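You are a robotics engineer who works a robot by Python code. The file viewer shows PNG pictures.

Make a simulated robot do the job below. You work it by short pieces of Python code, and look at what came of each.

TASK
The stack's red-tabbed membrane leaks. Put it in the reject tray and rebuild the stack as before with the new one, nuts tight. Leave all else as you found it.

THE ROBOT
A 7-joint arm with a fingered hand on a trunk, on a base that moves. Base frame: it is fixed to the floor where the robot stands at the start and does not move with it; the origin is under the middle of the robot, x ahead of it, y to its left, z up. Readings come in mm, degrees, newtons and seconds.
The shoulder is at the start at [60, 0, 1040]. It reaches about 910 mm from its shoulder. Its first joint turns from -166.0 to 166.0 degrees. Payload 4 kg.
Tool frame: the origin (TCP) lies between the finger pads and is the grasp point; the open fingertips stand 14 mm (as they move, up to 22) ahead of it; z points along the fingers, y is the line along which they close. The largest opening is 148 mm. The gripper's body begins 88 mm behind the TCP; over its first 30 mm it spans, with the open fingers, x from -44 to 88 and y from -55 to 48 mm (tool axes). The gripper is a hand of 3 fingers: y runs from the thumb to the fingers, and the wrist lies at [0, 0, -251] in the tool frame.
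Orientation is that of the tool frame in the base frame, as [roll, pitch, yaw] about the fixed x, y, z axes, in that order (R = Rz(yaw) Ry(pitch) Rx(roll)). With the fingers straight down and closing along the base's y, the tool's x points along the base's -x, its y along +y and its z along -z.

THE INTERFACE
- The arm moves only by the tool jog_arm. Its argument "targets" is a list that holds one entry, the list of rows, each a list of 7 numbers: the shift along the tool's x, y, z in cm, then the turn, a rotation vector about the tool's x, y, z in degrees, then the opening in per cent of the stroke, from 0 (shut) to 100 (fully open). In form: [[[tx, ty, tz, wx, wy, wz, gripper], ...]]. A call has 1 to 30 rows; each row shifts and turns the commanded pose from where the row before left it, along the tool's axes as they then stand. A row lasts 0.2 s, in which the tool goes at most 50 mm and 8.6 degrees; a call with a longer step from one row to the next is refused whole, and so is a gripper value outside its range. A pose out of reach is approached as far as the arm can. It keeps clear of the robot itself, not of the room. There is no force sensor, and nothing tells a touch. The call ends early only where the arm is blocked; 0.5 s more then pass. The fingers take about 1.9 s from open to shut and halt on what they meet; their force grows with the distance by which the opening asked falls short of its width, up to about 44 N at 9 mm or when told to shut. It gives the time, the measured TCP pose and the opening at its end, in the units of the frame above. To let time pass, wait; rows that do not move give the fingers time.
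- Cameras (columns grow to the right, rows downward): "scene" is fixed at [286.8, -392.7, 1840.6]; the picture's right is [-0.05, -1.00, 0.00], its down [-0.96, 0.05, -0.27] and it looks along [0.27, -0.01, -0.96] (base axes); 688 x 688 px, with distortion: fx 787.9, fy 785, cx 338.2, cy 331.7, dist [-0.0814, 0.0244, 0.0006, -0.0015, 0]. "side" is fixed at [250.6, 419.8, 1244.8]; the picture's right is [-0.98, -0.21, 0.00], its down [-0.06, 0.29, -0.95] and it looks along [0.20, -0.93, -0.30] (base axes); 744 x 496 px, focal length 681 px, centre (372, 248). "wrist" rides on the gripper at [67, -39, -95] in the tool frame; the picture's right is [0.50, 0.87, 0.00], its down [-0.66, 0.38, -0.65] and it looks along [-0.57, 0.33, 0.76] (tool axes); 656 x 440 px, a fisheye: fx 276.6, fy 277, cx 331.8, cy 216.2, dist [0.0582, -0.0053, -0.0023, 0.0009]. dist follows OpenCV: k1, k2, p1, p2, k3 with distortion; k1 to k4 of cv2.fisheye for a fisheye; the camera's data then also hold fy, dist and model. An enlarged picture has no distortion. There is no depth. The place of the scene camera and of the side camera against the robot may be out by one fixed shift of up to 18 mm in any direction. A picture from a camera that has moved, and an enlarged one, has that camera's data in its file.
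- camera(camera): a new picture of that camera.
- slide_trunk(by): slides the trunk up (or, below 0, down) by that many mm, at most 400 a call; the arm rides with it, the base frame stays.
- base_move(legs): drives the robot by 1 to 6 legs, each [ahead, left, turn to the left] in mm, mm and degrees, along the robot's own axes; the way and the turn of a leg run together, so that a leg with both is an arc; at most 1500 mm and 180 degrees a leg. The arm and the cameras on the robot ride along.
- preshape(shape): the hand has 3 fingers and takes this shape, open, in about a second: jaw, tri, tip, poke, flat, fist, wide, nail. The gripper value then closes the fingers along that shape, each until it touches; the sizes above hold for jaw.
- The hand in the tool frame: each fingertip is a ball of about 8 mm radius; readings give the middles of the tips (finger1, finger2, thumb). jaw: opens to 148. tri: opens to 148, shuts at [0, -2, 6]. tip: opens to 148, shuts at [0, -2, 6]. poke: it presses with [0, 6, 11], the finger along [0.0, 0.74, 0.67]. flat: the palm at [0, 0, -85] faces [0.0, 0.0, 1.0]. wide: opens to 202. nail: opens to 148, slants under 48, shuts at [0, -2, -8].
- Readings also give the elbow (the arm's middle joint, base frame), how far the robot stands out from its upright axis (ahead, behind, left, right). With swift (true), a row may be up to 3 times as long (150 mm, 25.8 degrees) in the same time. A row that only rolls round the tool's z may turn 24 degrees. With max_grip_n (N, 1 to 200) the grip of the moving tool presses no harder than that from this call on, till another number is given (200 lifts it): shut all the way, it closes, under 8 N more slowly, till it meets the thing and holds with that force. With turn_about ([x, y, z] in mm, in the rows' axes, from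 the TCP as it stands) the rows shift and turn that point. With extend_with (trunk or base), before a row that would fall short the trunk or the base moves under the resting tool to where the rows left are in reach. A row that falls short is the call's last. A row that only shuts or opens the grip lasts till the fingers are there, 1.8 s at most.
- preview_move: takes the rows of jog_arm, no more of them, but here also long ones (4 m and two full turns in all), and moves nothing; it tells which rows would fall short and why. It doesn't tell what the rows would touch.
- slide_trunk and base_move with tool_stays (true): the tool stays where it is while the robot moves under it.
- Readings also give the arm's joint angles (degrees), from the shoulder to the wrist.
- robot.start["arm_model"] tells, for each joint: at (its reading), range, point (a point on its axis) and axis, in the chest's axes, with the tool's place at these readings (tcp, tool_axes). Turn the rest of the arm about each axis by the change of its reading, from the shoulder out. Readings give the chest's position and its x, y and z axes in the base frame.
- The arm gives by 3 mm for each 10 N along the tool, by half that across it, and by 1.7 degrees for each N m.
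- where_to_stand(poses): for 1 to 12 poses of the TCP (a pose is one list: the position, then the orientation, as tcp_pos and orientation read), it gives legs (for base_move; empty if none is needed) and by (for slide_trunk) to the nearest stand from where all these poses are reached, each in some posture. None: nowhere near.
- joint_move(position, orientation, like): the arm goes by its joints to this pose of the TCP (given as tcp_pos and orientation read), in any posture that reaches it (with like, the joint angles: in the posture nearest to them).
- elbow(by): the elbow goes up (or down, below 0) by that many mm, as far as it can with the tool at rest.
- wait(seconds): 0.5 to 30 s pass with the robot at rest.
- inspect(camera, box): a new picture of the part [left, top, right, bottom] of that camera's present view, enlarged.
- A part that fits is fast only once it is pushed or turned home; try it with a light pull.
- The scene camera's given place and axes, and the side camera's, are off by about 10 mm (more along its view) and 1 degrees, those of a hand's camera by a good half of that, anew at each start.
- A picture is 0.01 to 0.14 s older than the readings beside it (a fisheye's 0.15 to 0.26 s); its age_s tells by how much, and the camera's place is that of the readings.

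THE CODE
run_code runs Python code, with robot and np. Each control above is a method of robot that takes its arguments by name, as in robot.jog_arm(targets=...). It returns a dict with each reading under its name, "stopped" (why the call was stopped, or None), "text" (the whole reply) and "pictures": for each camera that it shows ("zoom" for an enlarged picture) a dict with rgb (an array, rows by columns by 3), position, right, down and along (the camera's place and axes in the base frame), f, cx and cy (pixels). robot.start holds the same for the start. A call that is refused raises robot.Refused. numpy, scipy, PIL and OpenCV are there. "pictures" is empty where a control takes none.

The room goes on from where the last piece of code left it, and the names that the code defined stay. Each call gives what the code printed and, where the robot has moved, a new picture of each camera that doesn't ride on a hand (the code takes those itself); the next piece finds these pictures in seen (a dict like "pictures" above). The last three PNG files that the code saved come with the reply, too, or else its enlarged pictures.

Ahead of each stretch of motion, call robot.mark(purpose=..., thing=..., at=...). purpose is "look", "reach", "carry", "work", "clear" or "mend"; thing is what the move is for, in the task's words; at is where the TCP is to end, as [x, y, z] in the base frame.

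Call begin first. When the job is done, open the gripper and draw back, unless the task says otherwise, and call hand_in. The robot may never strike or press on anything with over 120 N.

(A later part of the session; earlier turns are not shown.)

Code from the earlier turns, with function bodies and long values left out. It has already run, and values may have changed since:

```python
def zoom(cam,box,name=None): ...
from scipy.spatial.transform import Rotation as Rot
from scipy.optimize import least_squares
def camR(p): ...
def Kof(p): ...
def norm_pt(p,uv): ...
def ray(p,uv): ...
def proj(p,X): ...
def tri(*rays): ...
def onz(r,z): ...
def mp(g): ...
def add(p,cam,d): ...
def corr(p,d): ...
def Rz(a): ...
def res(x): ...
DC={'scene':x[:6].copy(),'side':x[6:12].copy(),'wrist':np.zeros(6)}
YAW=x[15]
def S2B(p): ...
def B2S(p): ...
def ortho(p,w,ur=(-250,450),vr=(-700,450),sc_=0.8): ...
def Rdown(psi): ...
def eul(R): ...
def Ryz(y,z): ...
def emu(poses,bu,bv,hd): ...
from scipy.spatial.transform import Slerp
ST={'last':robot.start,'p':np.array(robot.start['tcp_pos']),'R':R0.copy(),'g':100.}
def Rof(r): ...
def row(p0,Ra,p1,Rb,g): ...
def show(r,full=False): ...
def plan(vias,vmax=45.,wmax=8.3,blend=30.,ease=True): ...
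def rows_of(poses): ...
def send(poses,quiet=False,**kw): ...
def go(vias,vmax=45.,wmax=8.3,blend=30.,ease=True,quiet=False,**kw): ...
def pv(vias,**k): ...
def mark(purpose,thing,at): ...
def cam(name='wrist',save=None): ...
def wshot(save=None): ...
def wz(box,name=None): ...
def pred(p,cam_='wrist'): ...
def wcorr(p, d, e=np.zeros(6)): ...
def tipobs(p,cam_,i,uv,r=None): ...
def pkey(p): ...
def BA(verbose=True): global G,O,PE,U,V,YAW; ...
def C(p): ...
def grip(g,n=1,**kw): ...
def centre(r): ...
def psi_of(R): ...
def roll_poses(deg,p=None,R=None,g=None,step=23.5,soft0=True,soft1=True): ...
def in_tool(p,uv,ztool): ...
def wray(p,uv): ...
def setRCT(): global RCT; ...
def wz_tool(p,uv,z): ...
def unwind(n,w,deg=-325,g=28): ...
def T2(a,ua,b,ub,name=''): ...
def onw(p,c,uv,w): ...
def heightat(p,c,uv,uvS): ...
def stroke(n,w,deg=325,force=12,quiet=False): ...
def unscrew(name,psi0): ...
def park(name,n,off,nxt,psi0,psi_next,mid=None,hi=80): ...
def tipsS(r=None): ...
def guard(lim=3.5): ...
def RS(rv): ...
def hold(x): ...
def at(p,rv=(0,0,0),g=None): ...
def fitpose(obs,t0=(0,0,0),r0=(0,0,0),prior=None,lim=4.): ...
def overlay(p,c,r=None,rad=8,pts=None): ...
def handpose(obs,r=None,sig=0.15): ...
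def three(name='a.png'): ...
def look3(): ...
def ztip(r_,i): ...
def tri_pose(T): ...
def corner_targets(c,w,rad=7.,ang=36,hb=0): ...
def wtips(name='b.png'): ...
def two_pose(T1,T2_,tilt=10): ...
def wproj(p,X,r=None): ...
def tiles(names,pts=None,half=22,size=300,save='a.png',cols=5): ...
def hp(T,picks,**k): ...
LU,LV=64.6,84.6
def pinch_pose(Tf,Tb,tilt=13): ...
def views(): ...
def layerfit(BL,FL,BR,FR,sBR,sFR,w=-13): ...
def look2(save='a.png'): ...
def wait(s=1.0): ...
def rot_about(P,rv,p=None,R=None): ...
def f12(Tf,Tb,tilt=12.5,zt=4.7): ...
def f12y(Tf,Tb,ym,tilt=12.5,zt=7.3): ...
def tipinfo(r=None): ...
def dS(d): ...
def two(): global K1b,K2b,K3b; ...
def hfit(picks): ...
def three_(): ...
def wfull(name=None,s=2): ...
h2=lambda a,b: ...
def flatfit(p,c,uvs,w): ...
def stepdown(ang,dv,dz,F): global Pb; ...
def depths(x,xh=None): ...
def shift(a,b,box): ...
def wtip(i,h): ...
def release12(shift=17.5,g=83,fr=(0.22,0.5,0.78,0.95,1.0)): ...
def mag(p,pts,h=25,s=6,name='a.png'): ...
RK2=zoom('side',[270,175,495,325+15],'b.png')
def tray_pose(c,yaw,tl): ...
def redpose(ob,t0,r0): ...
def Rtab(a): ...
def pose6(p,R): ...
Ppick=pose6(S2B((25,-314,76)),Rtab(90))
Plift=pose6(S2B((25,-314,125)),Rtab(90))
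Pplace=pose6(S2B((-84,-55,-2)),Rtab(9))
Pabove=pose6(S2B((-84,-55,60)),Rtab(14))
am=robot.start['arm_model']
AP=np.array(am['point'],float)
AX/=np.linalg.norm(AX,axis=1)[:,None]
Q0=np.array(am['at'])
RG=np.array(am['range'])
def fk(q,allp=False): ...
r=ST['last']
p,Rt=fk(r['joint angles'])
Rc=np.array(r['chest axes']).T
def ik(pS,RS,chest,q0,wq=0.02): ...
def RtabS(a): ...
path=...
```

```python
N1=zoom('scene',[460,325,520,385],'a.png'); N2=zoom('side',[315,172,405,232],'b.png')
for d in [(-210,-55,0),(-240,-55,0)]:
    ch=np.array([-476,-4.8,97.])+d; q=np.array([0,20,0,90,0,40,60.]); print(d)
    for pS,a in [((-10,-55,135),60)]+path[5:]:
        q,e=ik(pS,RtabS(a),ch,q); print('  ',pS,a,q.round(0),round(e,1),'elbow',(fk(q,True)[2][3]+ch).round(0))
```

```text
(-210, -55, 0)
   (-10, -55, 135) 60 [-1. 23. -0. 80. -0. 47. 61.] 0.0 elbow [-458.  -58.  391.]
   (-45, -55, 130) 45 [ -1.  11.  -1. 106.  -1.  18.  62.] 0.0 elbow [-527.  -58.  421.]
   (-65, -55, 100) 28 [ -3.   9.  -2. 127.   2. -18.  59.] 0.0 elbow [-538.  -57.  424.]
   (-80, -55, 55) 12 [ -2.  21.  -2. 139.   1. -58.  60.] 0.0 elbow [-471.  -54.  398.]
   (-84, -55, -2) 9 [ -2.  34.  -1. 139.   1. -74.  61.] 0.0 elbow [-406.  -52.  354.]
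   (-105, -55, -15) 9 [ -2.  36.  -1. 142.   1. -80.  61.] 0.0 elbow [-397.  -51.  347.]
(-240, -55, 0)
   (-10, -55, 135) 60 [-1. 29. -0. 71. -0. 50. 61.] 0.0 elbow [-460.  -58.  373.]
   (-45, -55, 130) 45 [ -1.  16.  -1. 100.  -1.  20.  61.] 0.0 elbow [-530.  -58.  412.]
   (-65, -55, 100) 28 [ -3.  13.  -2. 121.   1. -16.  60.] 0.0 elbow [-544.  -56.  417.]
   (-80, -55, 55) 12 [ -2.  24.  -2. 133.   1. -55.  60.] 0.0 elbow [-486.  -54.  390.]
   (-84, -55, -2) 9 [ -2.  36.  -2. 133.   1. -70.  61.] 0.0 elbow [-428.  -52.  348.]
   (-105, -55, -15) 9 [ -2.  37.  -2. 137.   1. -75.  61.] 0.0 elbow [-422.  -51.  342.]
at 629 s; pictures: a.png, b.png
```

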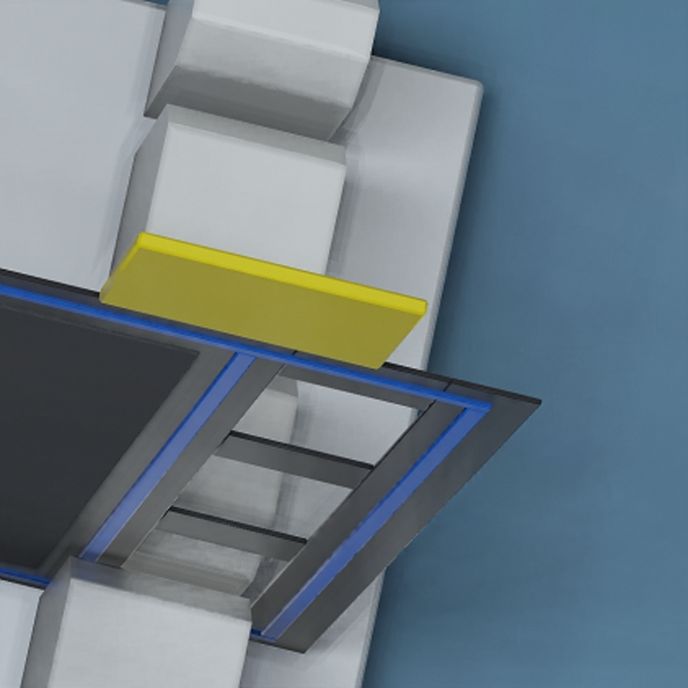

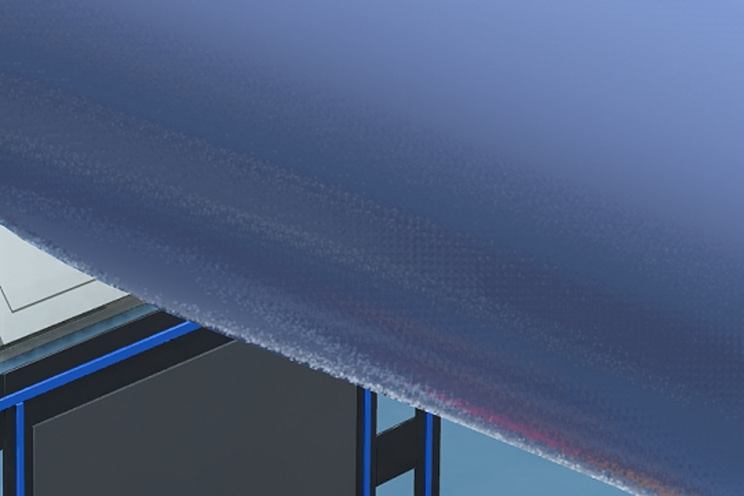

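```python
tl=T2(N1,(140,238),RK2,(286,30),'tabL'); tr=T2(N1,(427,306),RK2,(315,22),'tabR'); T2(N1,(541,402),RK2,(330,62),'corner')
TABC=(tl+tr)/2; print(TABC)
RT=lambda a: Rz(YAW)@RtabS(a)
p0=B2S(ST['p'])
vias=[(S2B(p0+[-4,0,75]),None,77),(S2B((150,70,105)),Slerp([0,1],Rot.from_matrix([ST['R'],RT(90)]))(0.55).as_matrix(),50),(S2B((35,-260,128)),RT(90),22),(C((21.5,-313.7,118)),RT(90),22),(C((21.5,-313.7,104)),RT(90),22)]
print(pv(vias)[:300])
```

```text
tabL [ 493.09 -536.61 1022.77] S [  24.2  -299.76   81.57] [0.29 0.29]
tabR [ 485.06 -563.38 1021.49] S [  24.41 -327.71   80.28] [0.02 0.02]
corner [ 480.67 -578.67  997.63] S [  24.73 -343.61   56.43] [0.06 0.06]
[  24.3  -313.74   80.93]
every row is in reach
fingertips at the last pose, as now bent (base frame): [[569.0, -575.0, 1042.0], [425.0, -608.0, 1042.0], [468.0, -466.0, 1043.0]]
at 629 s; pictures: scene, side
```

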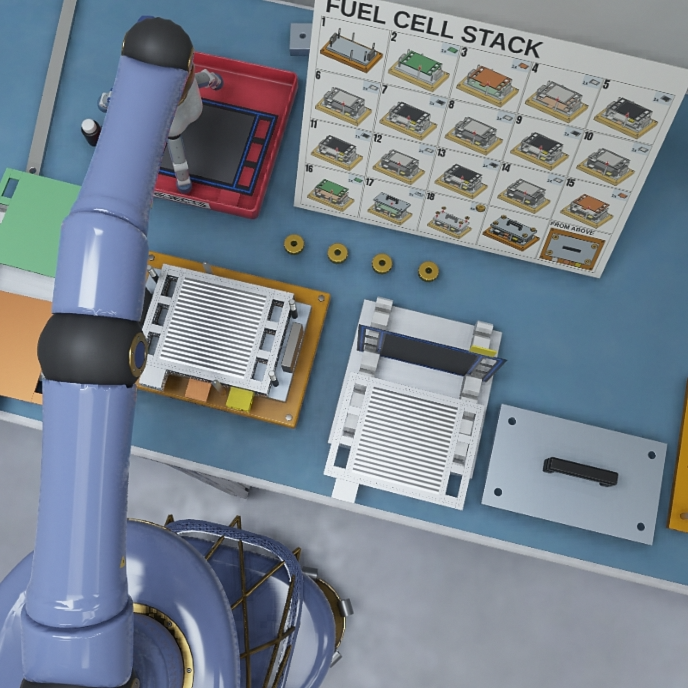

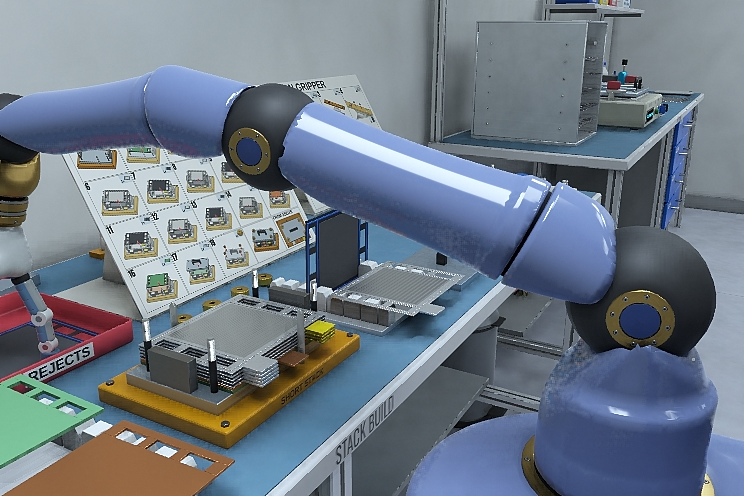

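```python
mark('reach','new membrane',C((21.5,-313.7,77)))
ps=plan(vias,vmax=45,blend=35)
ps=[(p,R,77 if i<3 else max(22,77-8*(i-2))) for i,(p,R,g) in enumerate(ps)]; print(len(ps))
r=send(ps); print(tipsS()); tipinfo()
W=wfull('c.png'); N2=zoom('side',[315,150,420,220],'b.png'); TR1=zoom('scene',[80,20,320,260],'a.png')
```

```text
16
t 632.4 tcp [487.4, -549.1, 1047.5] S [  22.44 -313.38  106.3 ] ori [-179.9, 0.1, 12.7] w 43.8 stopped None
   tips [[26.5, 15.1, 6.0], [-25.6, 14.7, 5.4], [0.6, -30.7, 6.4]] q [26.7, 33.1, -14.2, 64.9, 7.7, 82.9, 20.5]
   err S [-1.46  0.62  1.3 ] ang [ 0.04  0.14 -0.16]
[[  52.92 -313.28  100.22]
 [   7.53 -338.86  100.92]
 [   7.66 -286.44   99.95]]
tool [[26.5, 15.1, 6.0], [-25.6, 14.7, 5.4], [0.6, -30.7, 6.4]] lat 0.2 0.1 rad 30.5 29.5
at 632 s; pictures: scene, side, c.png, b.png, a.png
```

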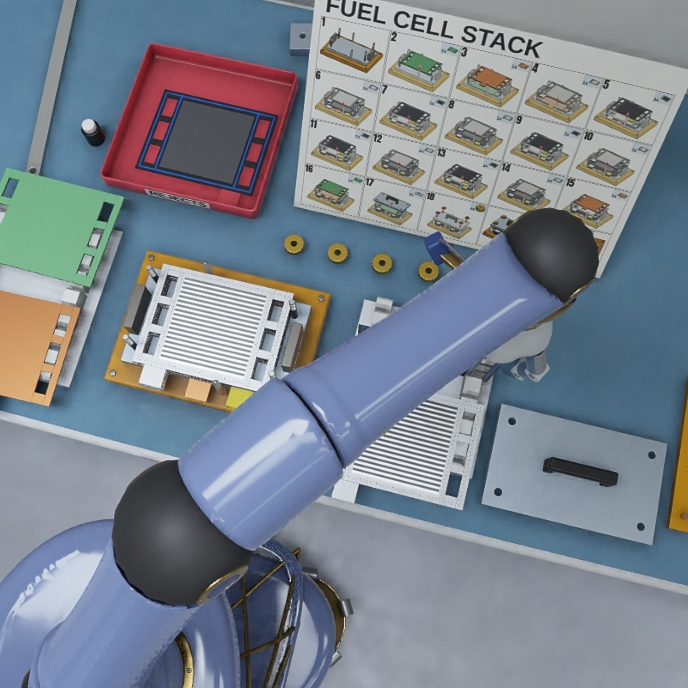

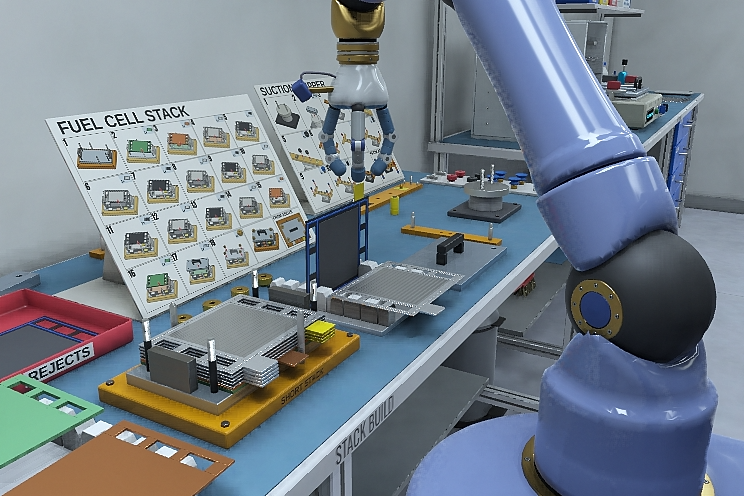

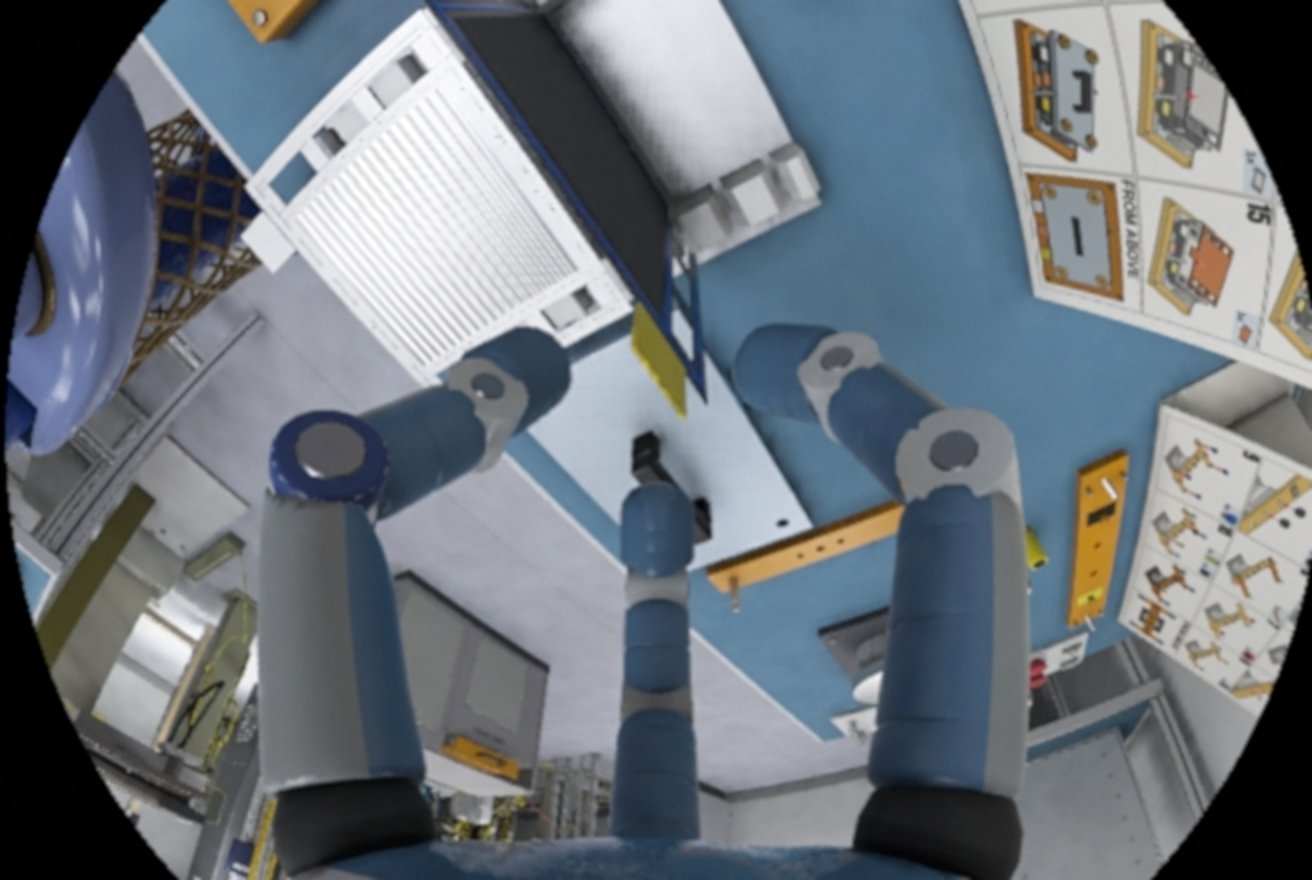

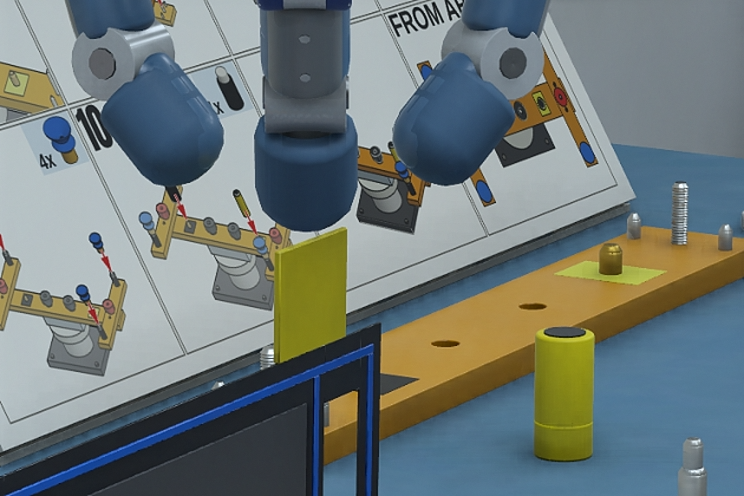

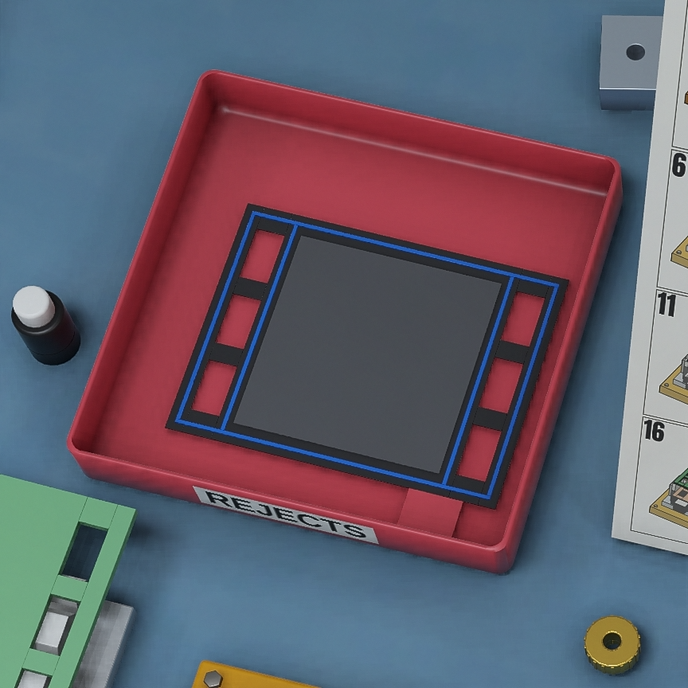

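```python
Z=wz([290,140,370,220],'a.png')
for X in [(24.3,-299.8,81),(24.3,-327.7,81),(24.7,-299.8,56.5),(24.7,-343.7,56.5)]: print(X,wproj(Z,np.array(X)), proj(corr(N2,DC['side']),S2B(X)))
print(proj(corr(N2,DC['side']),[S2B(t) for t in tipsS()]))
```

```text
(24.3, -299.8, 81) [228.1  245.83] [[276.7  250.86]]
(24.3, -327.7, 81) [439.03 547.21] [[344.35 225.83]]
(24.7, -299.8, 56.5) [248.31  64.51] [[275.6  365.65]]
(24.7, -343.7, 56.5) [527.38 491.74] [[379.95 323.06]]
[[192.69 134.34]
 [439.64 132.01]
 [312.97 180.69]]
at 632 s; pictures: a.png
```

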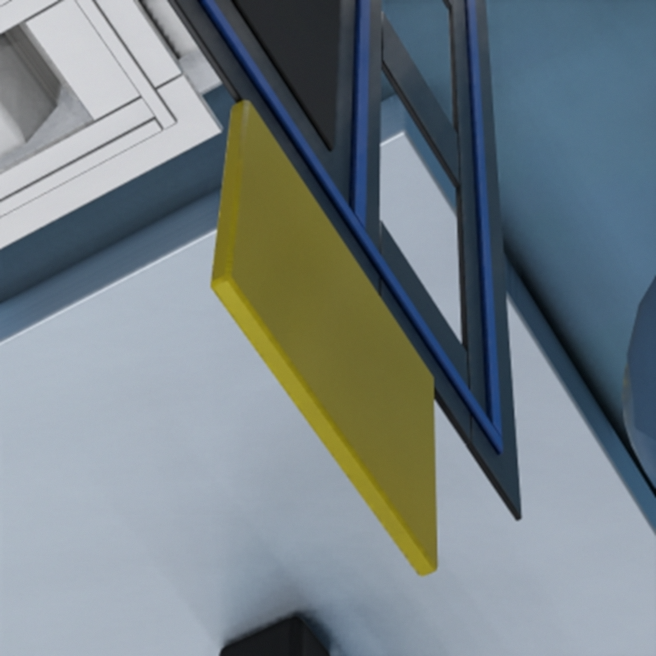

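```python
r=go([(S2B((21.8,-315.3,98)),RT(90),22),(S2B((21.8,-315.3,77)),RT(90),22)],vmax=14,blend=4); print(tipsS())
r=grip(0,max_grip_n=25); print(tipsS()); tipinfo()
W=wfull('c.png'); N2=zoom('side',[315,160,420,230],'b.png'); Z=wz([280,130,380,230],'a.png')
```

```text
t 633.5 tcp [483.6, -551.1, 1019.1] S [  19.39 -316.41   77.9 ] ori [-179.9, 0.1, 12.7] w 43.8 stopped None
   tips [[26.5, 15.1, 6.0], [-25.6, 14.7, 5.4], [0.6, -30.7, 6.4]] q [26.6, 33.1, -14.2, 70.0, 7.8, 77.8, 19.9]
   err S [-2.41 -1.11  0.9 ] ang [ 0.04  0.14 -0.16]
[[  49.88 -316.31   71.82]
 [   4.49 -341.89   72.52]
 [   4.62 -289.48   71.55]]
t 635.4 tcp [483.6, -551.1, 1019.3] S [  19.39 -316.41   78.1 ] ori [180.0, 0.1, 12.7] w 0.9 stopped None
   tips [[6.7, 3.4, 6.1], [-6.1, 1.8, 4.4], [1.1, -6.4, 5.0]] q [26.6, 33.1, -14.2, 70.1, 7.8, 77.7, 19.9]
   err S [-2.41 -1.11  1.1 ] ang [-0.05  0.09 -0.16]
[[  26.89 -316.03   71.99]
 [  14.99 -321.01   73.71]
 [  17.16 -310.31   73.09]]
tool [[6.7, 3.4, 6.1], [-6.1, 1.8, 4.4], [1.1, -6.4, 5.0]] lat 0.4 1.5 rad 7.5 6.2
at 635 s; pictures: scene, side, c.png, b.png, a.png
```

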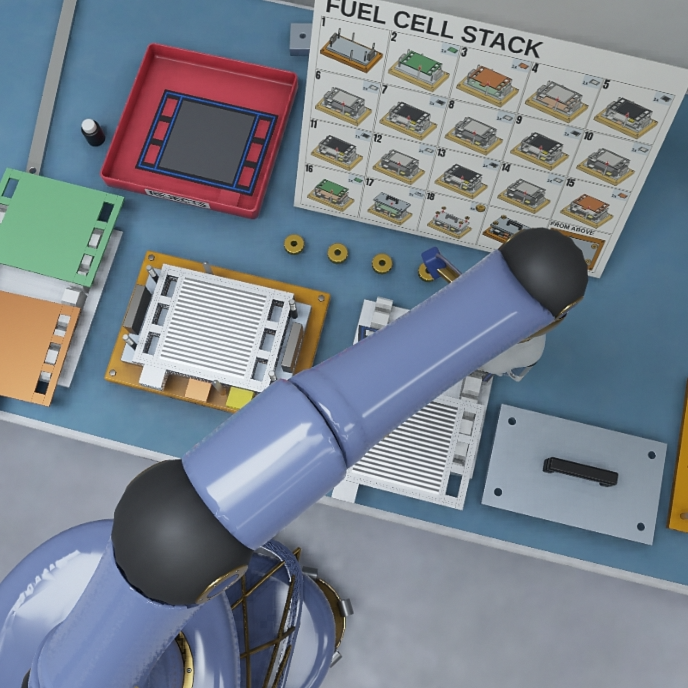

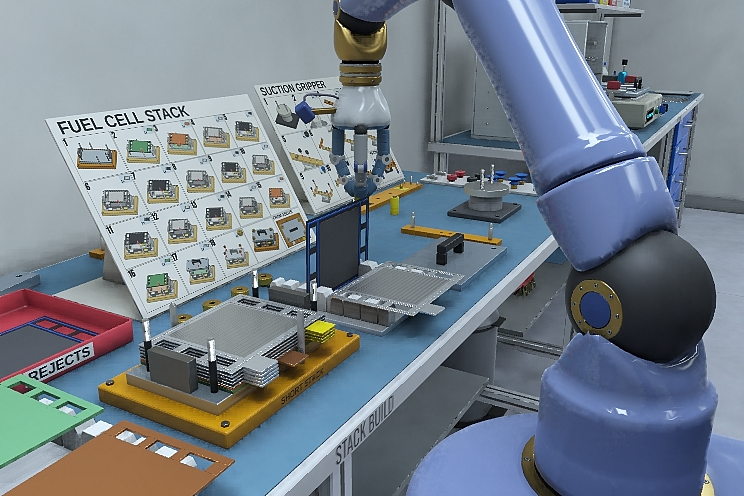

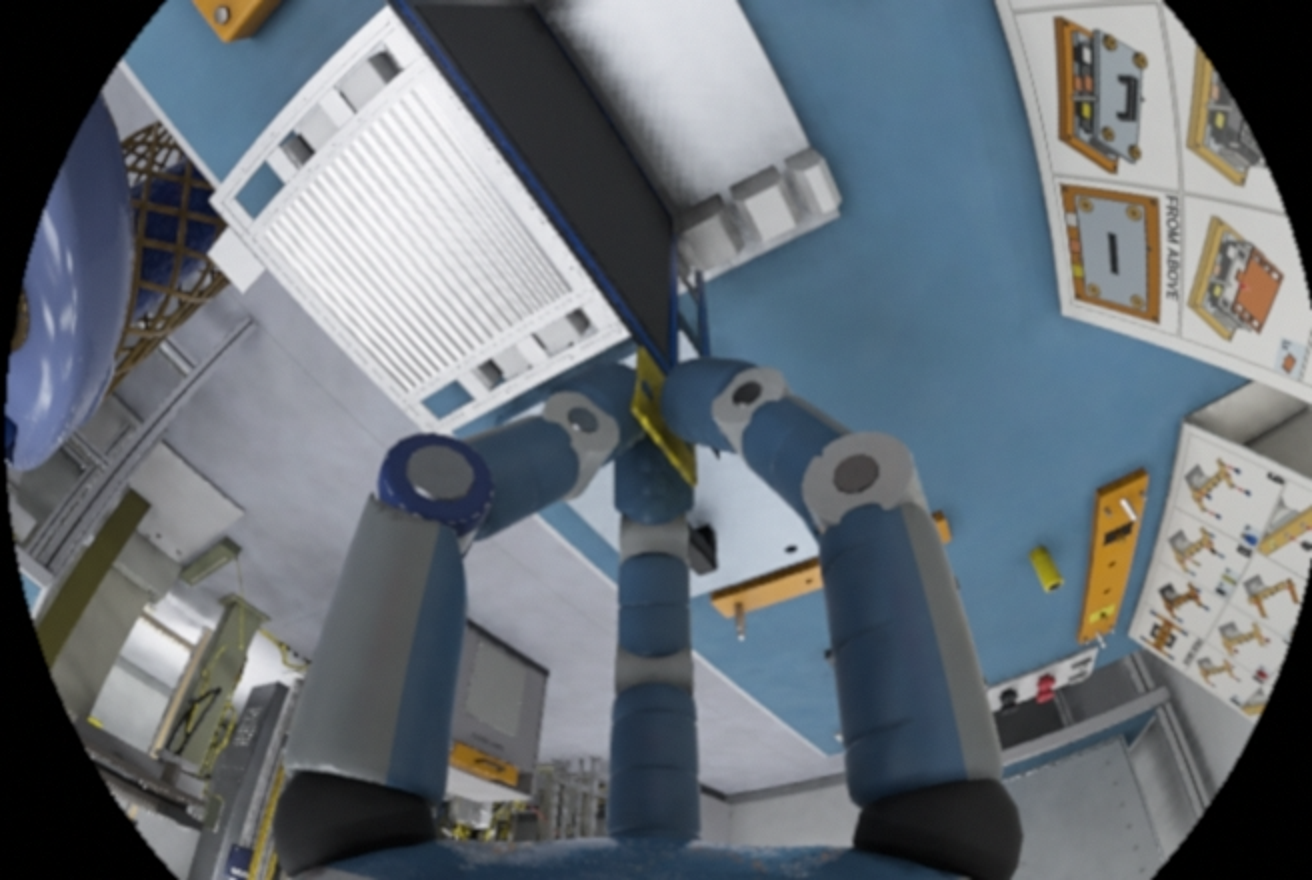

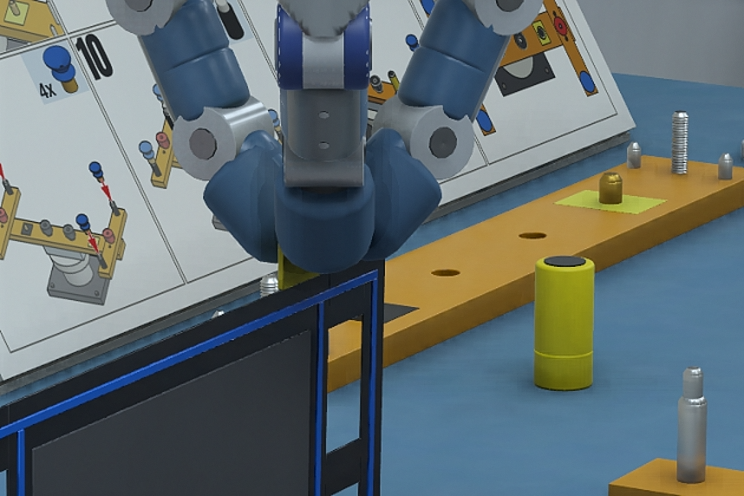

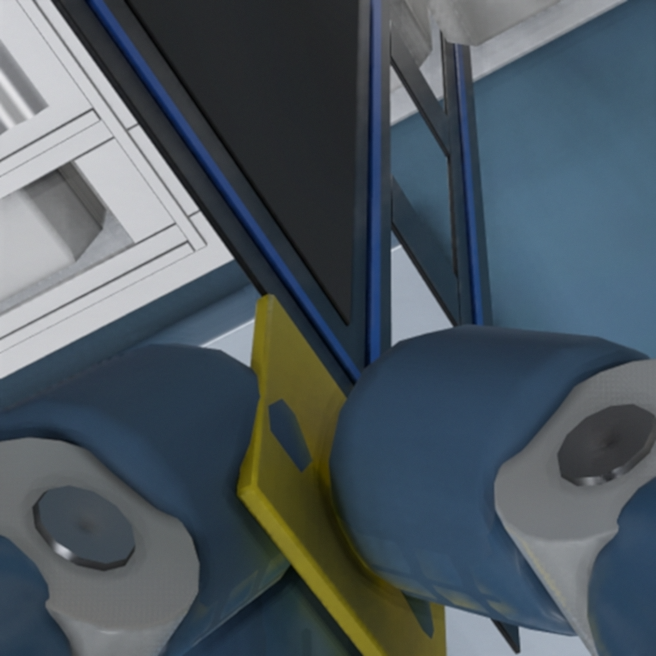

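```python
mark('carry','new membrane',S2B((-84,-55,-2)))
r=go([(S2B((21.8,-315.3,99)),RT(90),0)],vmax=10); print(tipsS()); tipinfo()
N3=zoom('side',[270,165,450,300],'b.png'); Z=wz([280,130,380,230],'a.png'); W=wfull('c.png')
```

```text
t 636.7 tcp [484.8, -548.5, 1041.1] S [  19.77 -313.57   99.9 ] ori [180.0, 0.1, 12.7] w 1.8 stopped None
   tips [[6.7, 3.4, 6.1], [-5.7, 1.6, 4.1], [1.1, -6.4, 5.0]] q [26.7, 32.6, -14.3, 66.9, 7.6, 81.4, 20.1]
   err S [-2.03  1.73  0.9 ] ang [-0.05  0.09 -0.16]
[[  27.27 -313.19   93.79]
 [  15.62 -317.8    95.81]
 [  17.54 -307.47   94.89]]
tool [[6.7, 3.4, 6.1], [-5.7, 1.6, 4.1], [1.1, -6.4, 5.0]] lat 0.4 1.5 rad 7.5 5.7
at 637 s; pictures: scene, side, b.png, a.png, c.png
```

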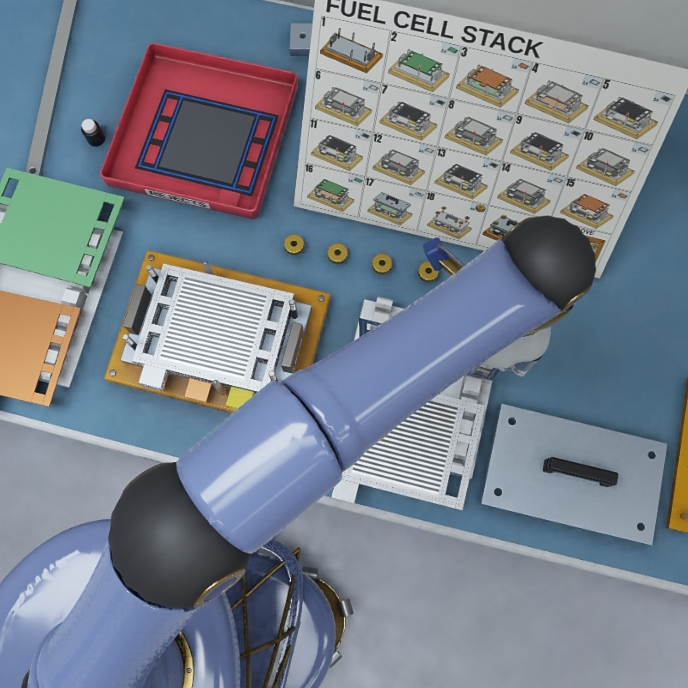

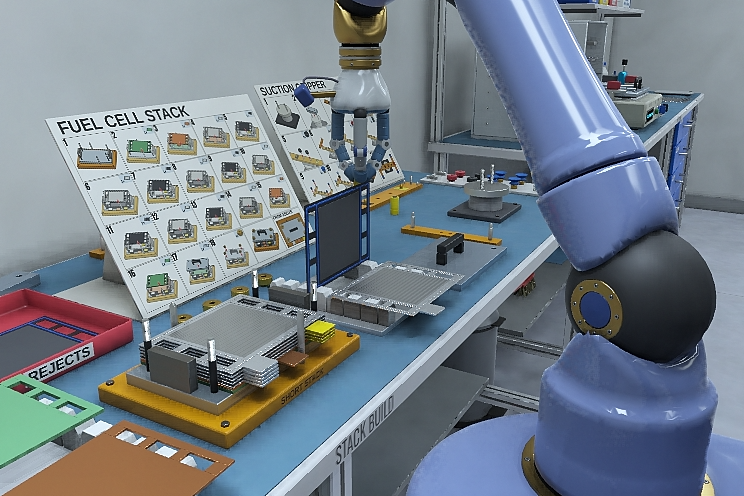

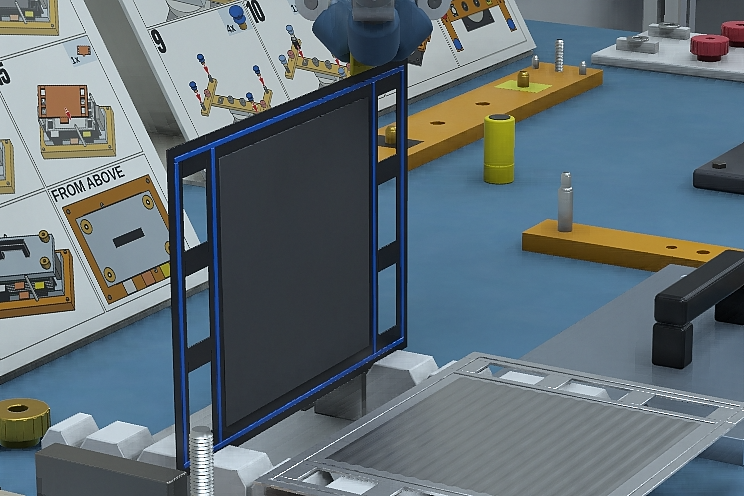

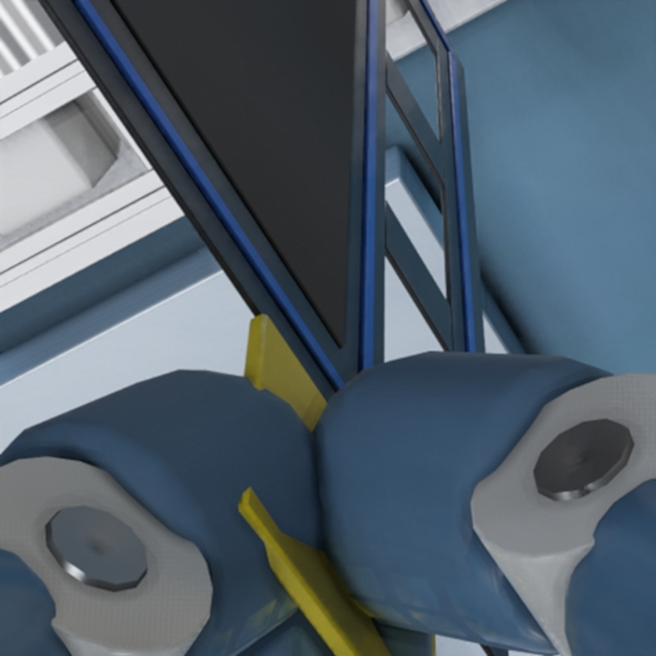

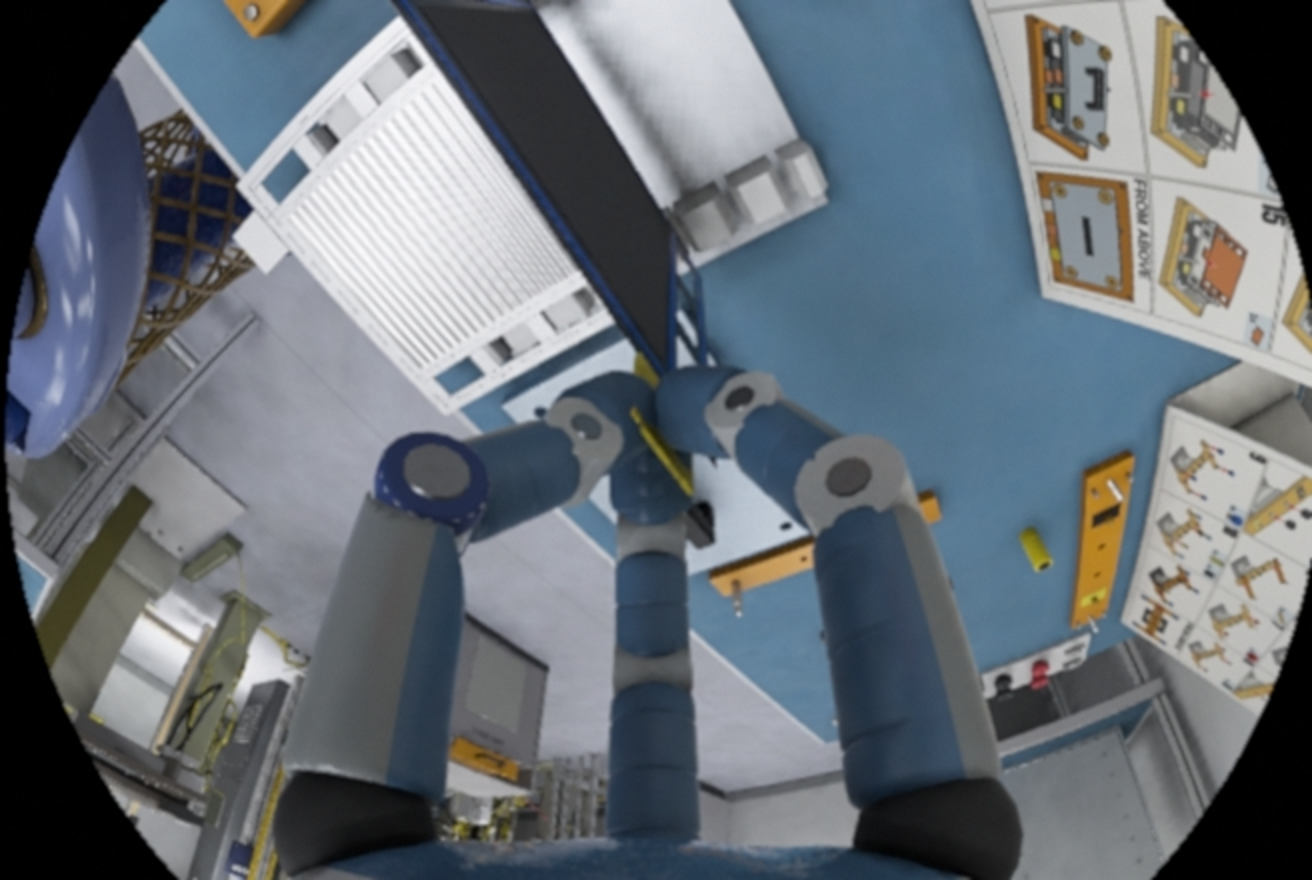

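```python
N1=zoom('scene',[340,290,520,470],'a.png')
ob=[(N3,'side',(-LU,LV,0),(167,150)),(N3,'side',(-LU,-LV,0),(408,60)),(N3,'side',(LU,-LV,0),(408,348))]
mag([o[0] for o in ob]+[N3],[o[3] for o in ob]+[(177,475)],h=25,name='c.png')
for X in [(24.7,-174.6,78.5),(24.7,-343.7,78.5),(27,-343.7,-50.6),(27,-174.6,-50.6)]: print(X,proj(corr(N3,DC['side']),S2B(X)),proj(corr(N1,DC['scene']),S2B(X)))
```

```text
(24.7, -174.6, 78.5) [[169.71 148.03]] [[ 74.04 109.5 ]]
(24.7, -343.7, 78.5) [[403.78  60.58]] [[652.56 249.21]]
(27, -343.7, -50.6) [[398.56 354.22]] [[569.78 336.49]]
(27, -174.6, -50.6) [[173.89 481.75]] [[ 65.87 213.57]]
at 637 s; pictures: a.png, c.png
```

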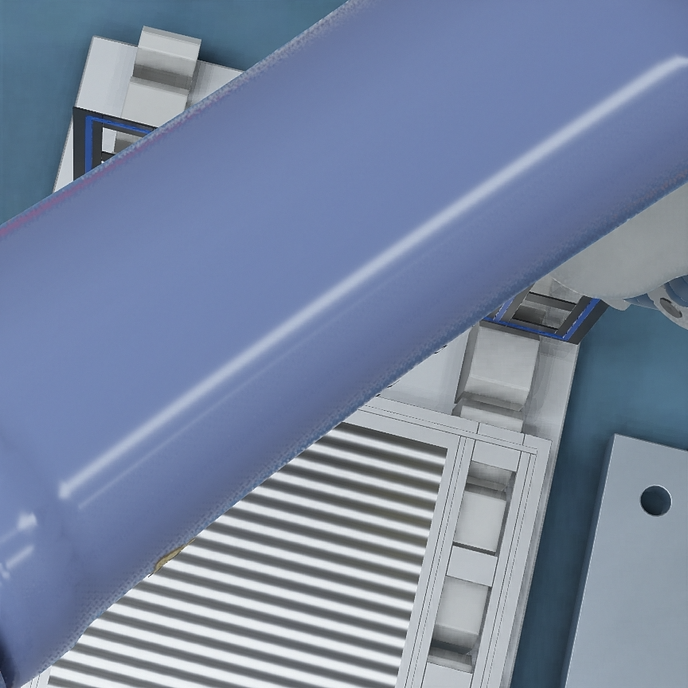

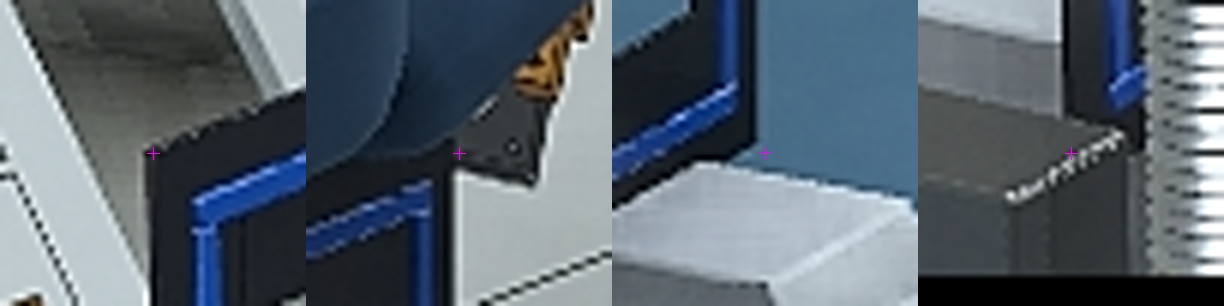

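```python
def tabpose(Bu,vc,Bw,a,g=0):
    s,c=np.sin(np.radians(a)),np.cos(np.radians(a))
    return (S2B((Bu-149.6*c-3*s,vc-56.1,Bw+149.6*s-3*c)),RT(a),g)
vias=[tabpose(24.8,-259.2,-18,90),tabpose(38,-200,32,76),tabpose(60,0,32,55)]
print(pv(vias)[:200])
r=go(vias,vmax=30,wmax=5,blend=30); print(tipsS()); tipinfo()
K1c=zoom('scene',[110,230,330,430],'a.png'); K2c=zoom('side',[105,165,375,345],'b.png'); W=wfull('c.png')
```

```text
every row is in reach
fingertips at the last pose, as now bent (base frame): [[523.0, -290.0, 1093.0], [512.0, -291.0, 1088.0], [516.0, -281.0, 1087.0]]
t 639.7 tcp [514.1, -288.4, 1092.1] S [-28.89 -56.39 150.9 ] ori [160.7, -29.5, 18.2] w 1.5 stopped None
   tips [[6.4, 3.9, 6.3], [-5.8, 0.8, 3.8], [0.1, -7.5, 4.4]] q [16.1, -17.8, 3.5, 127.0, 13.4, 37.3, 39.1]
   err S [-0.63 -0.29 -1.93] ang [-0.17  0.23  0.16]
[[-19.14 -56.54 150.  ]
 [-30.51 -60.   145.15]
 [-29.41 -49.86 145.17]]
tool [[6.4, 3.9, 6.3], [-5.8, 0.8, 3.8], [0.1, -7.5, 4.4]] lat -0.2 2.2 rad 7.5 5.4
at 640 s; pictures: scene, side, a.png, b.png, c.png
```

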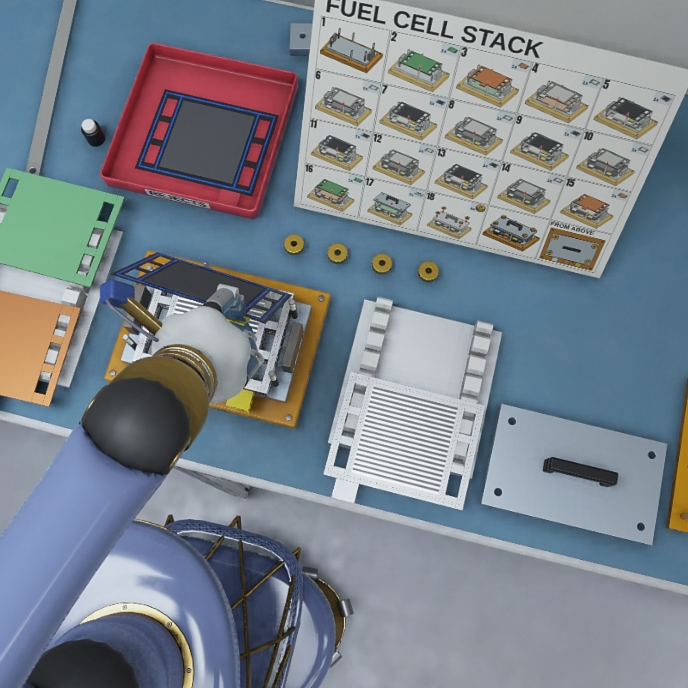

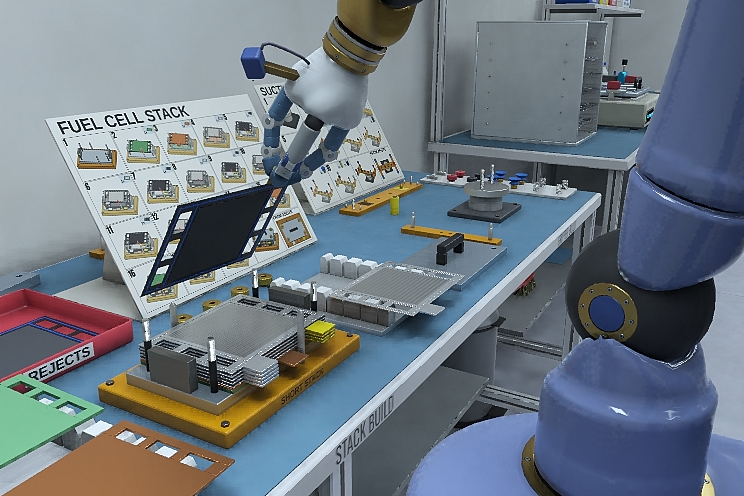

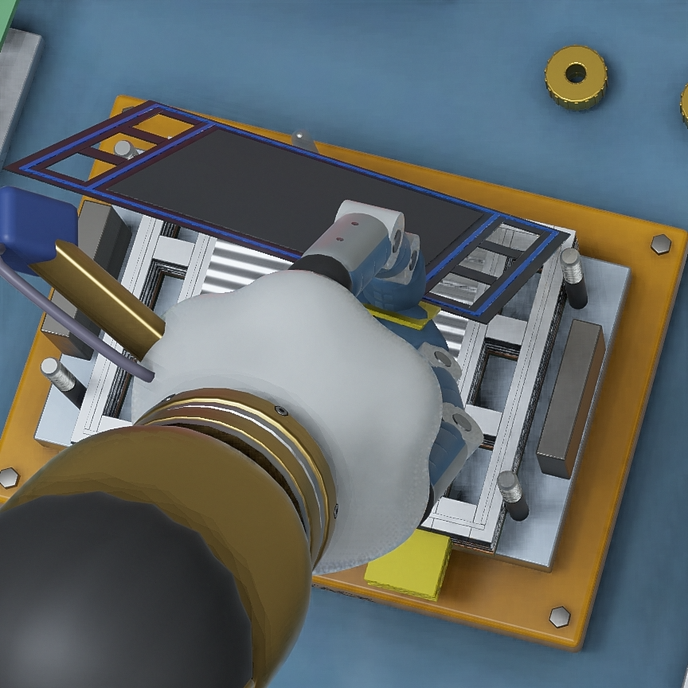

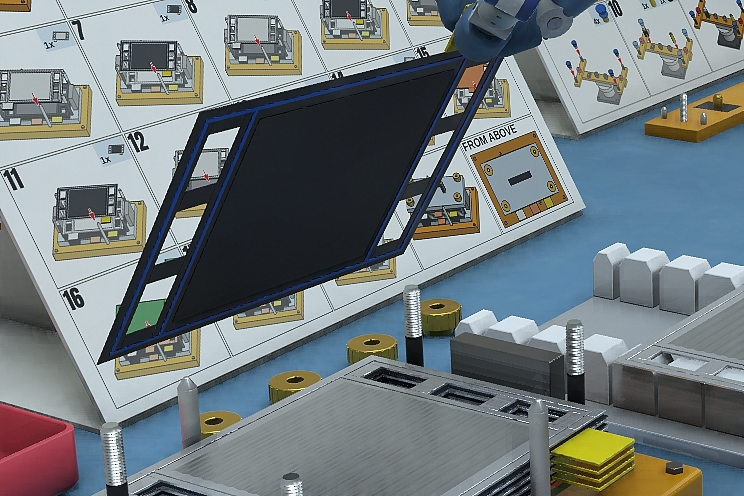

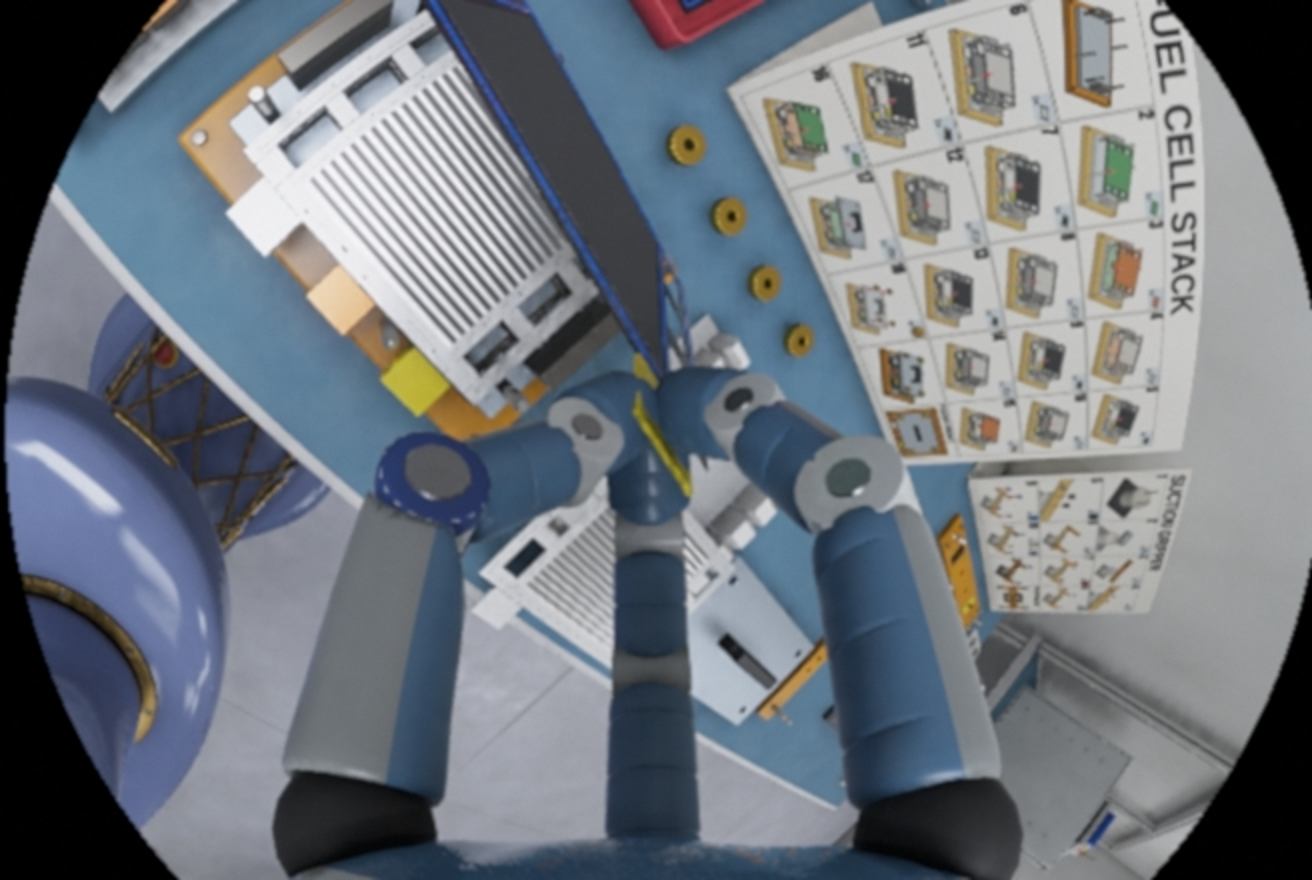

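```python
def memfit(ob,t0,r0,show=True):
    if show: mag([o[0] for o in ob if o[1]!='wrist'],[o[3] for o in ob if o[1]!='wrist'],h=16,name='c.png')
    x=fitpose(ob,t0=t0,r0=r0)
    Rp=Rot.from_rotvec(np.radians(x[3:])).as_matrix()
    for n,m in dict(BL=(LU,LV,0),BR=(LU,-LV,0),FR=(-LU,-LV,0),FL=(-LU,LV,0),tabL=(-89,-41,0),tabR=(-89,-69,0)).items(): print(n,(x[:3]+Rp@m).round(1),end=' ')
    Rs=Rz(YAW).T@ST['R']; print('\ntips in plate frame',((tipsS()-x[:3])@Rp).round(1).tolist(),'rel rot',Rot.from_matrix(Rp.T@Rs@RtabS(0).T).as_rotvec(degrees=True))
    return x
ob=[(K2c,'side',(LU,LV,0),(99,364)),(K2c,'side',(-LU,LV,0),(201,112)),(K2c,'side',(LU,-LV,0),(403,253)),(K1c,'scene',(LU,LV,0),(152,100)),(K1c,'scene',(-LU,LV,0),(3,168)),(K1c,'scene',(LU,-LV,0),(566,231)),(K1c,'scene',(-LU,-LV,0),(487,323))]
x=memfit(ob,(20,0,85),(0,58,0))
```

```text
pose [20.08 -3.61 83.52  2.65 57.51 -3.11] rms px 1.7650947017140777
BL [60.4 79.2 30.2] BR [ 49.  -89.6  27.8] FR [-20.2 -86.4 136.9] FL [ -8.9  82.4 139.2] tabL [-30.4 -42.4 158. ] tabR [-32.2 -70.3 157.7] 
tips in plate frame [[-75.8, -54.5, 6.0], [-77.8, -58.8, -5.9], [-77.4, -48.6, -5.6]] rel rot [-3.63 -2.53  1.47]
at 640 s; pictures: c.png
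```

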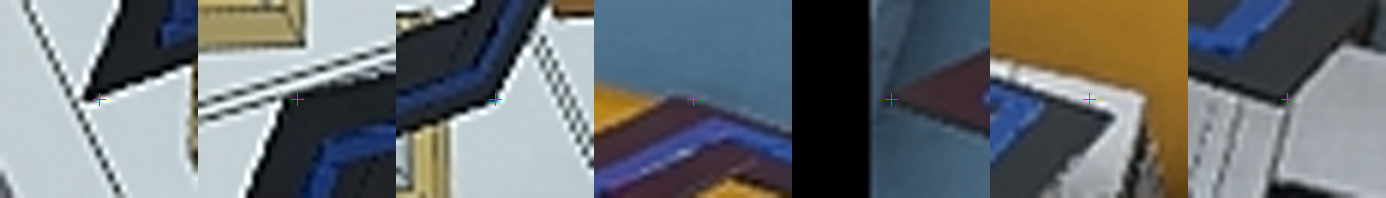

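```python
mark('carry','new membrane',ST['p'])
r0=ST['last']
r=robot.base_move(legs=[[-235,-52,0]],tool_stays=True); ST['last']=r; show(r); print(r['text'][:700])
print(np.array(r['tcp_pos'])-r0['tcp_pos'], r['robot x, y, heading'], B2S(np.array(r['chest position'])))
K1c=zoom('scene',[105,230,330,455],'a.png'); K2c=zoom('side',[105,165,375,345],'b.png')
```

```text
t 645.1 tcp [511.3, -289.9, 1092.1] S [-31.12 -58.65 150.9 ] ori [160.6, -29.8, 18.0] w 1.5 stopped None
   tips [[6.4, 3.9, 6.3], [-5.8, 0.8, 3.8], [0.1, -7.5, 4.4]] q [7.3, 21.5, 10.2, 82.6, -6.4, 41.3, 64.3]
clock: 645.1
tcp_pos: [511.3, -289.9, 1092.1]
orientation: [160.6, -29.8, 18.0]
gripper_width: 1.5
shape: wide
fingertips: [[6.4, 3.9, 6.3], [-5.8, 0.8, 3.8], [0.1, -7.5, 4.4]]
joint angles: [7.3, 21.5, 10.2, 82.6, -6.4, 41.3, 64.3]
elbow: [60.3, -163.8, 1338.4]
trunk travel left (down, up): [-475.0, 115.0]
robot x, y, heading: [-139.5, -86.5, -17.3]
stands out: [708.0, 326.0, 306.0, 290.0]
chest position: [-139.8, -85.7, 1038.8]
chest axes: [[0.9539, -0.3002, -0.0006], [0.3002, 0.9539, -0.0001], [0.0006, -0.0001, 1.0]]
[-2.8 -1.5  0. ] [-139.5, -86.5, -17.3] [-713.49  -55.43   97.6 ]
at 645 s; pictures: scene, side, a.png, b.png
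```

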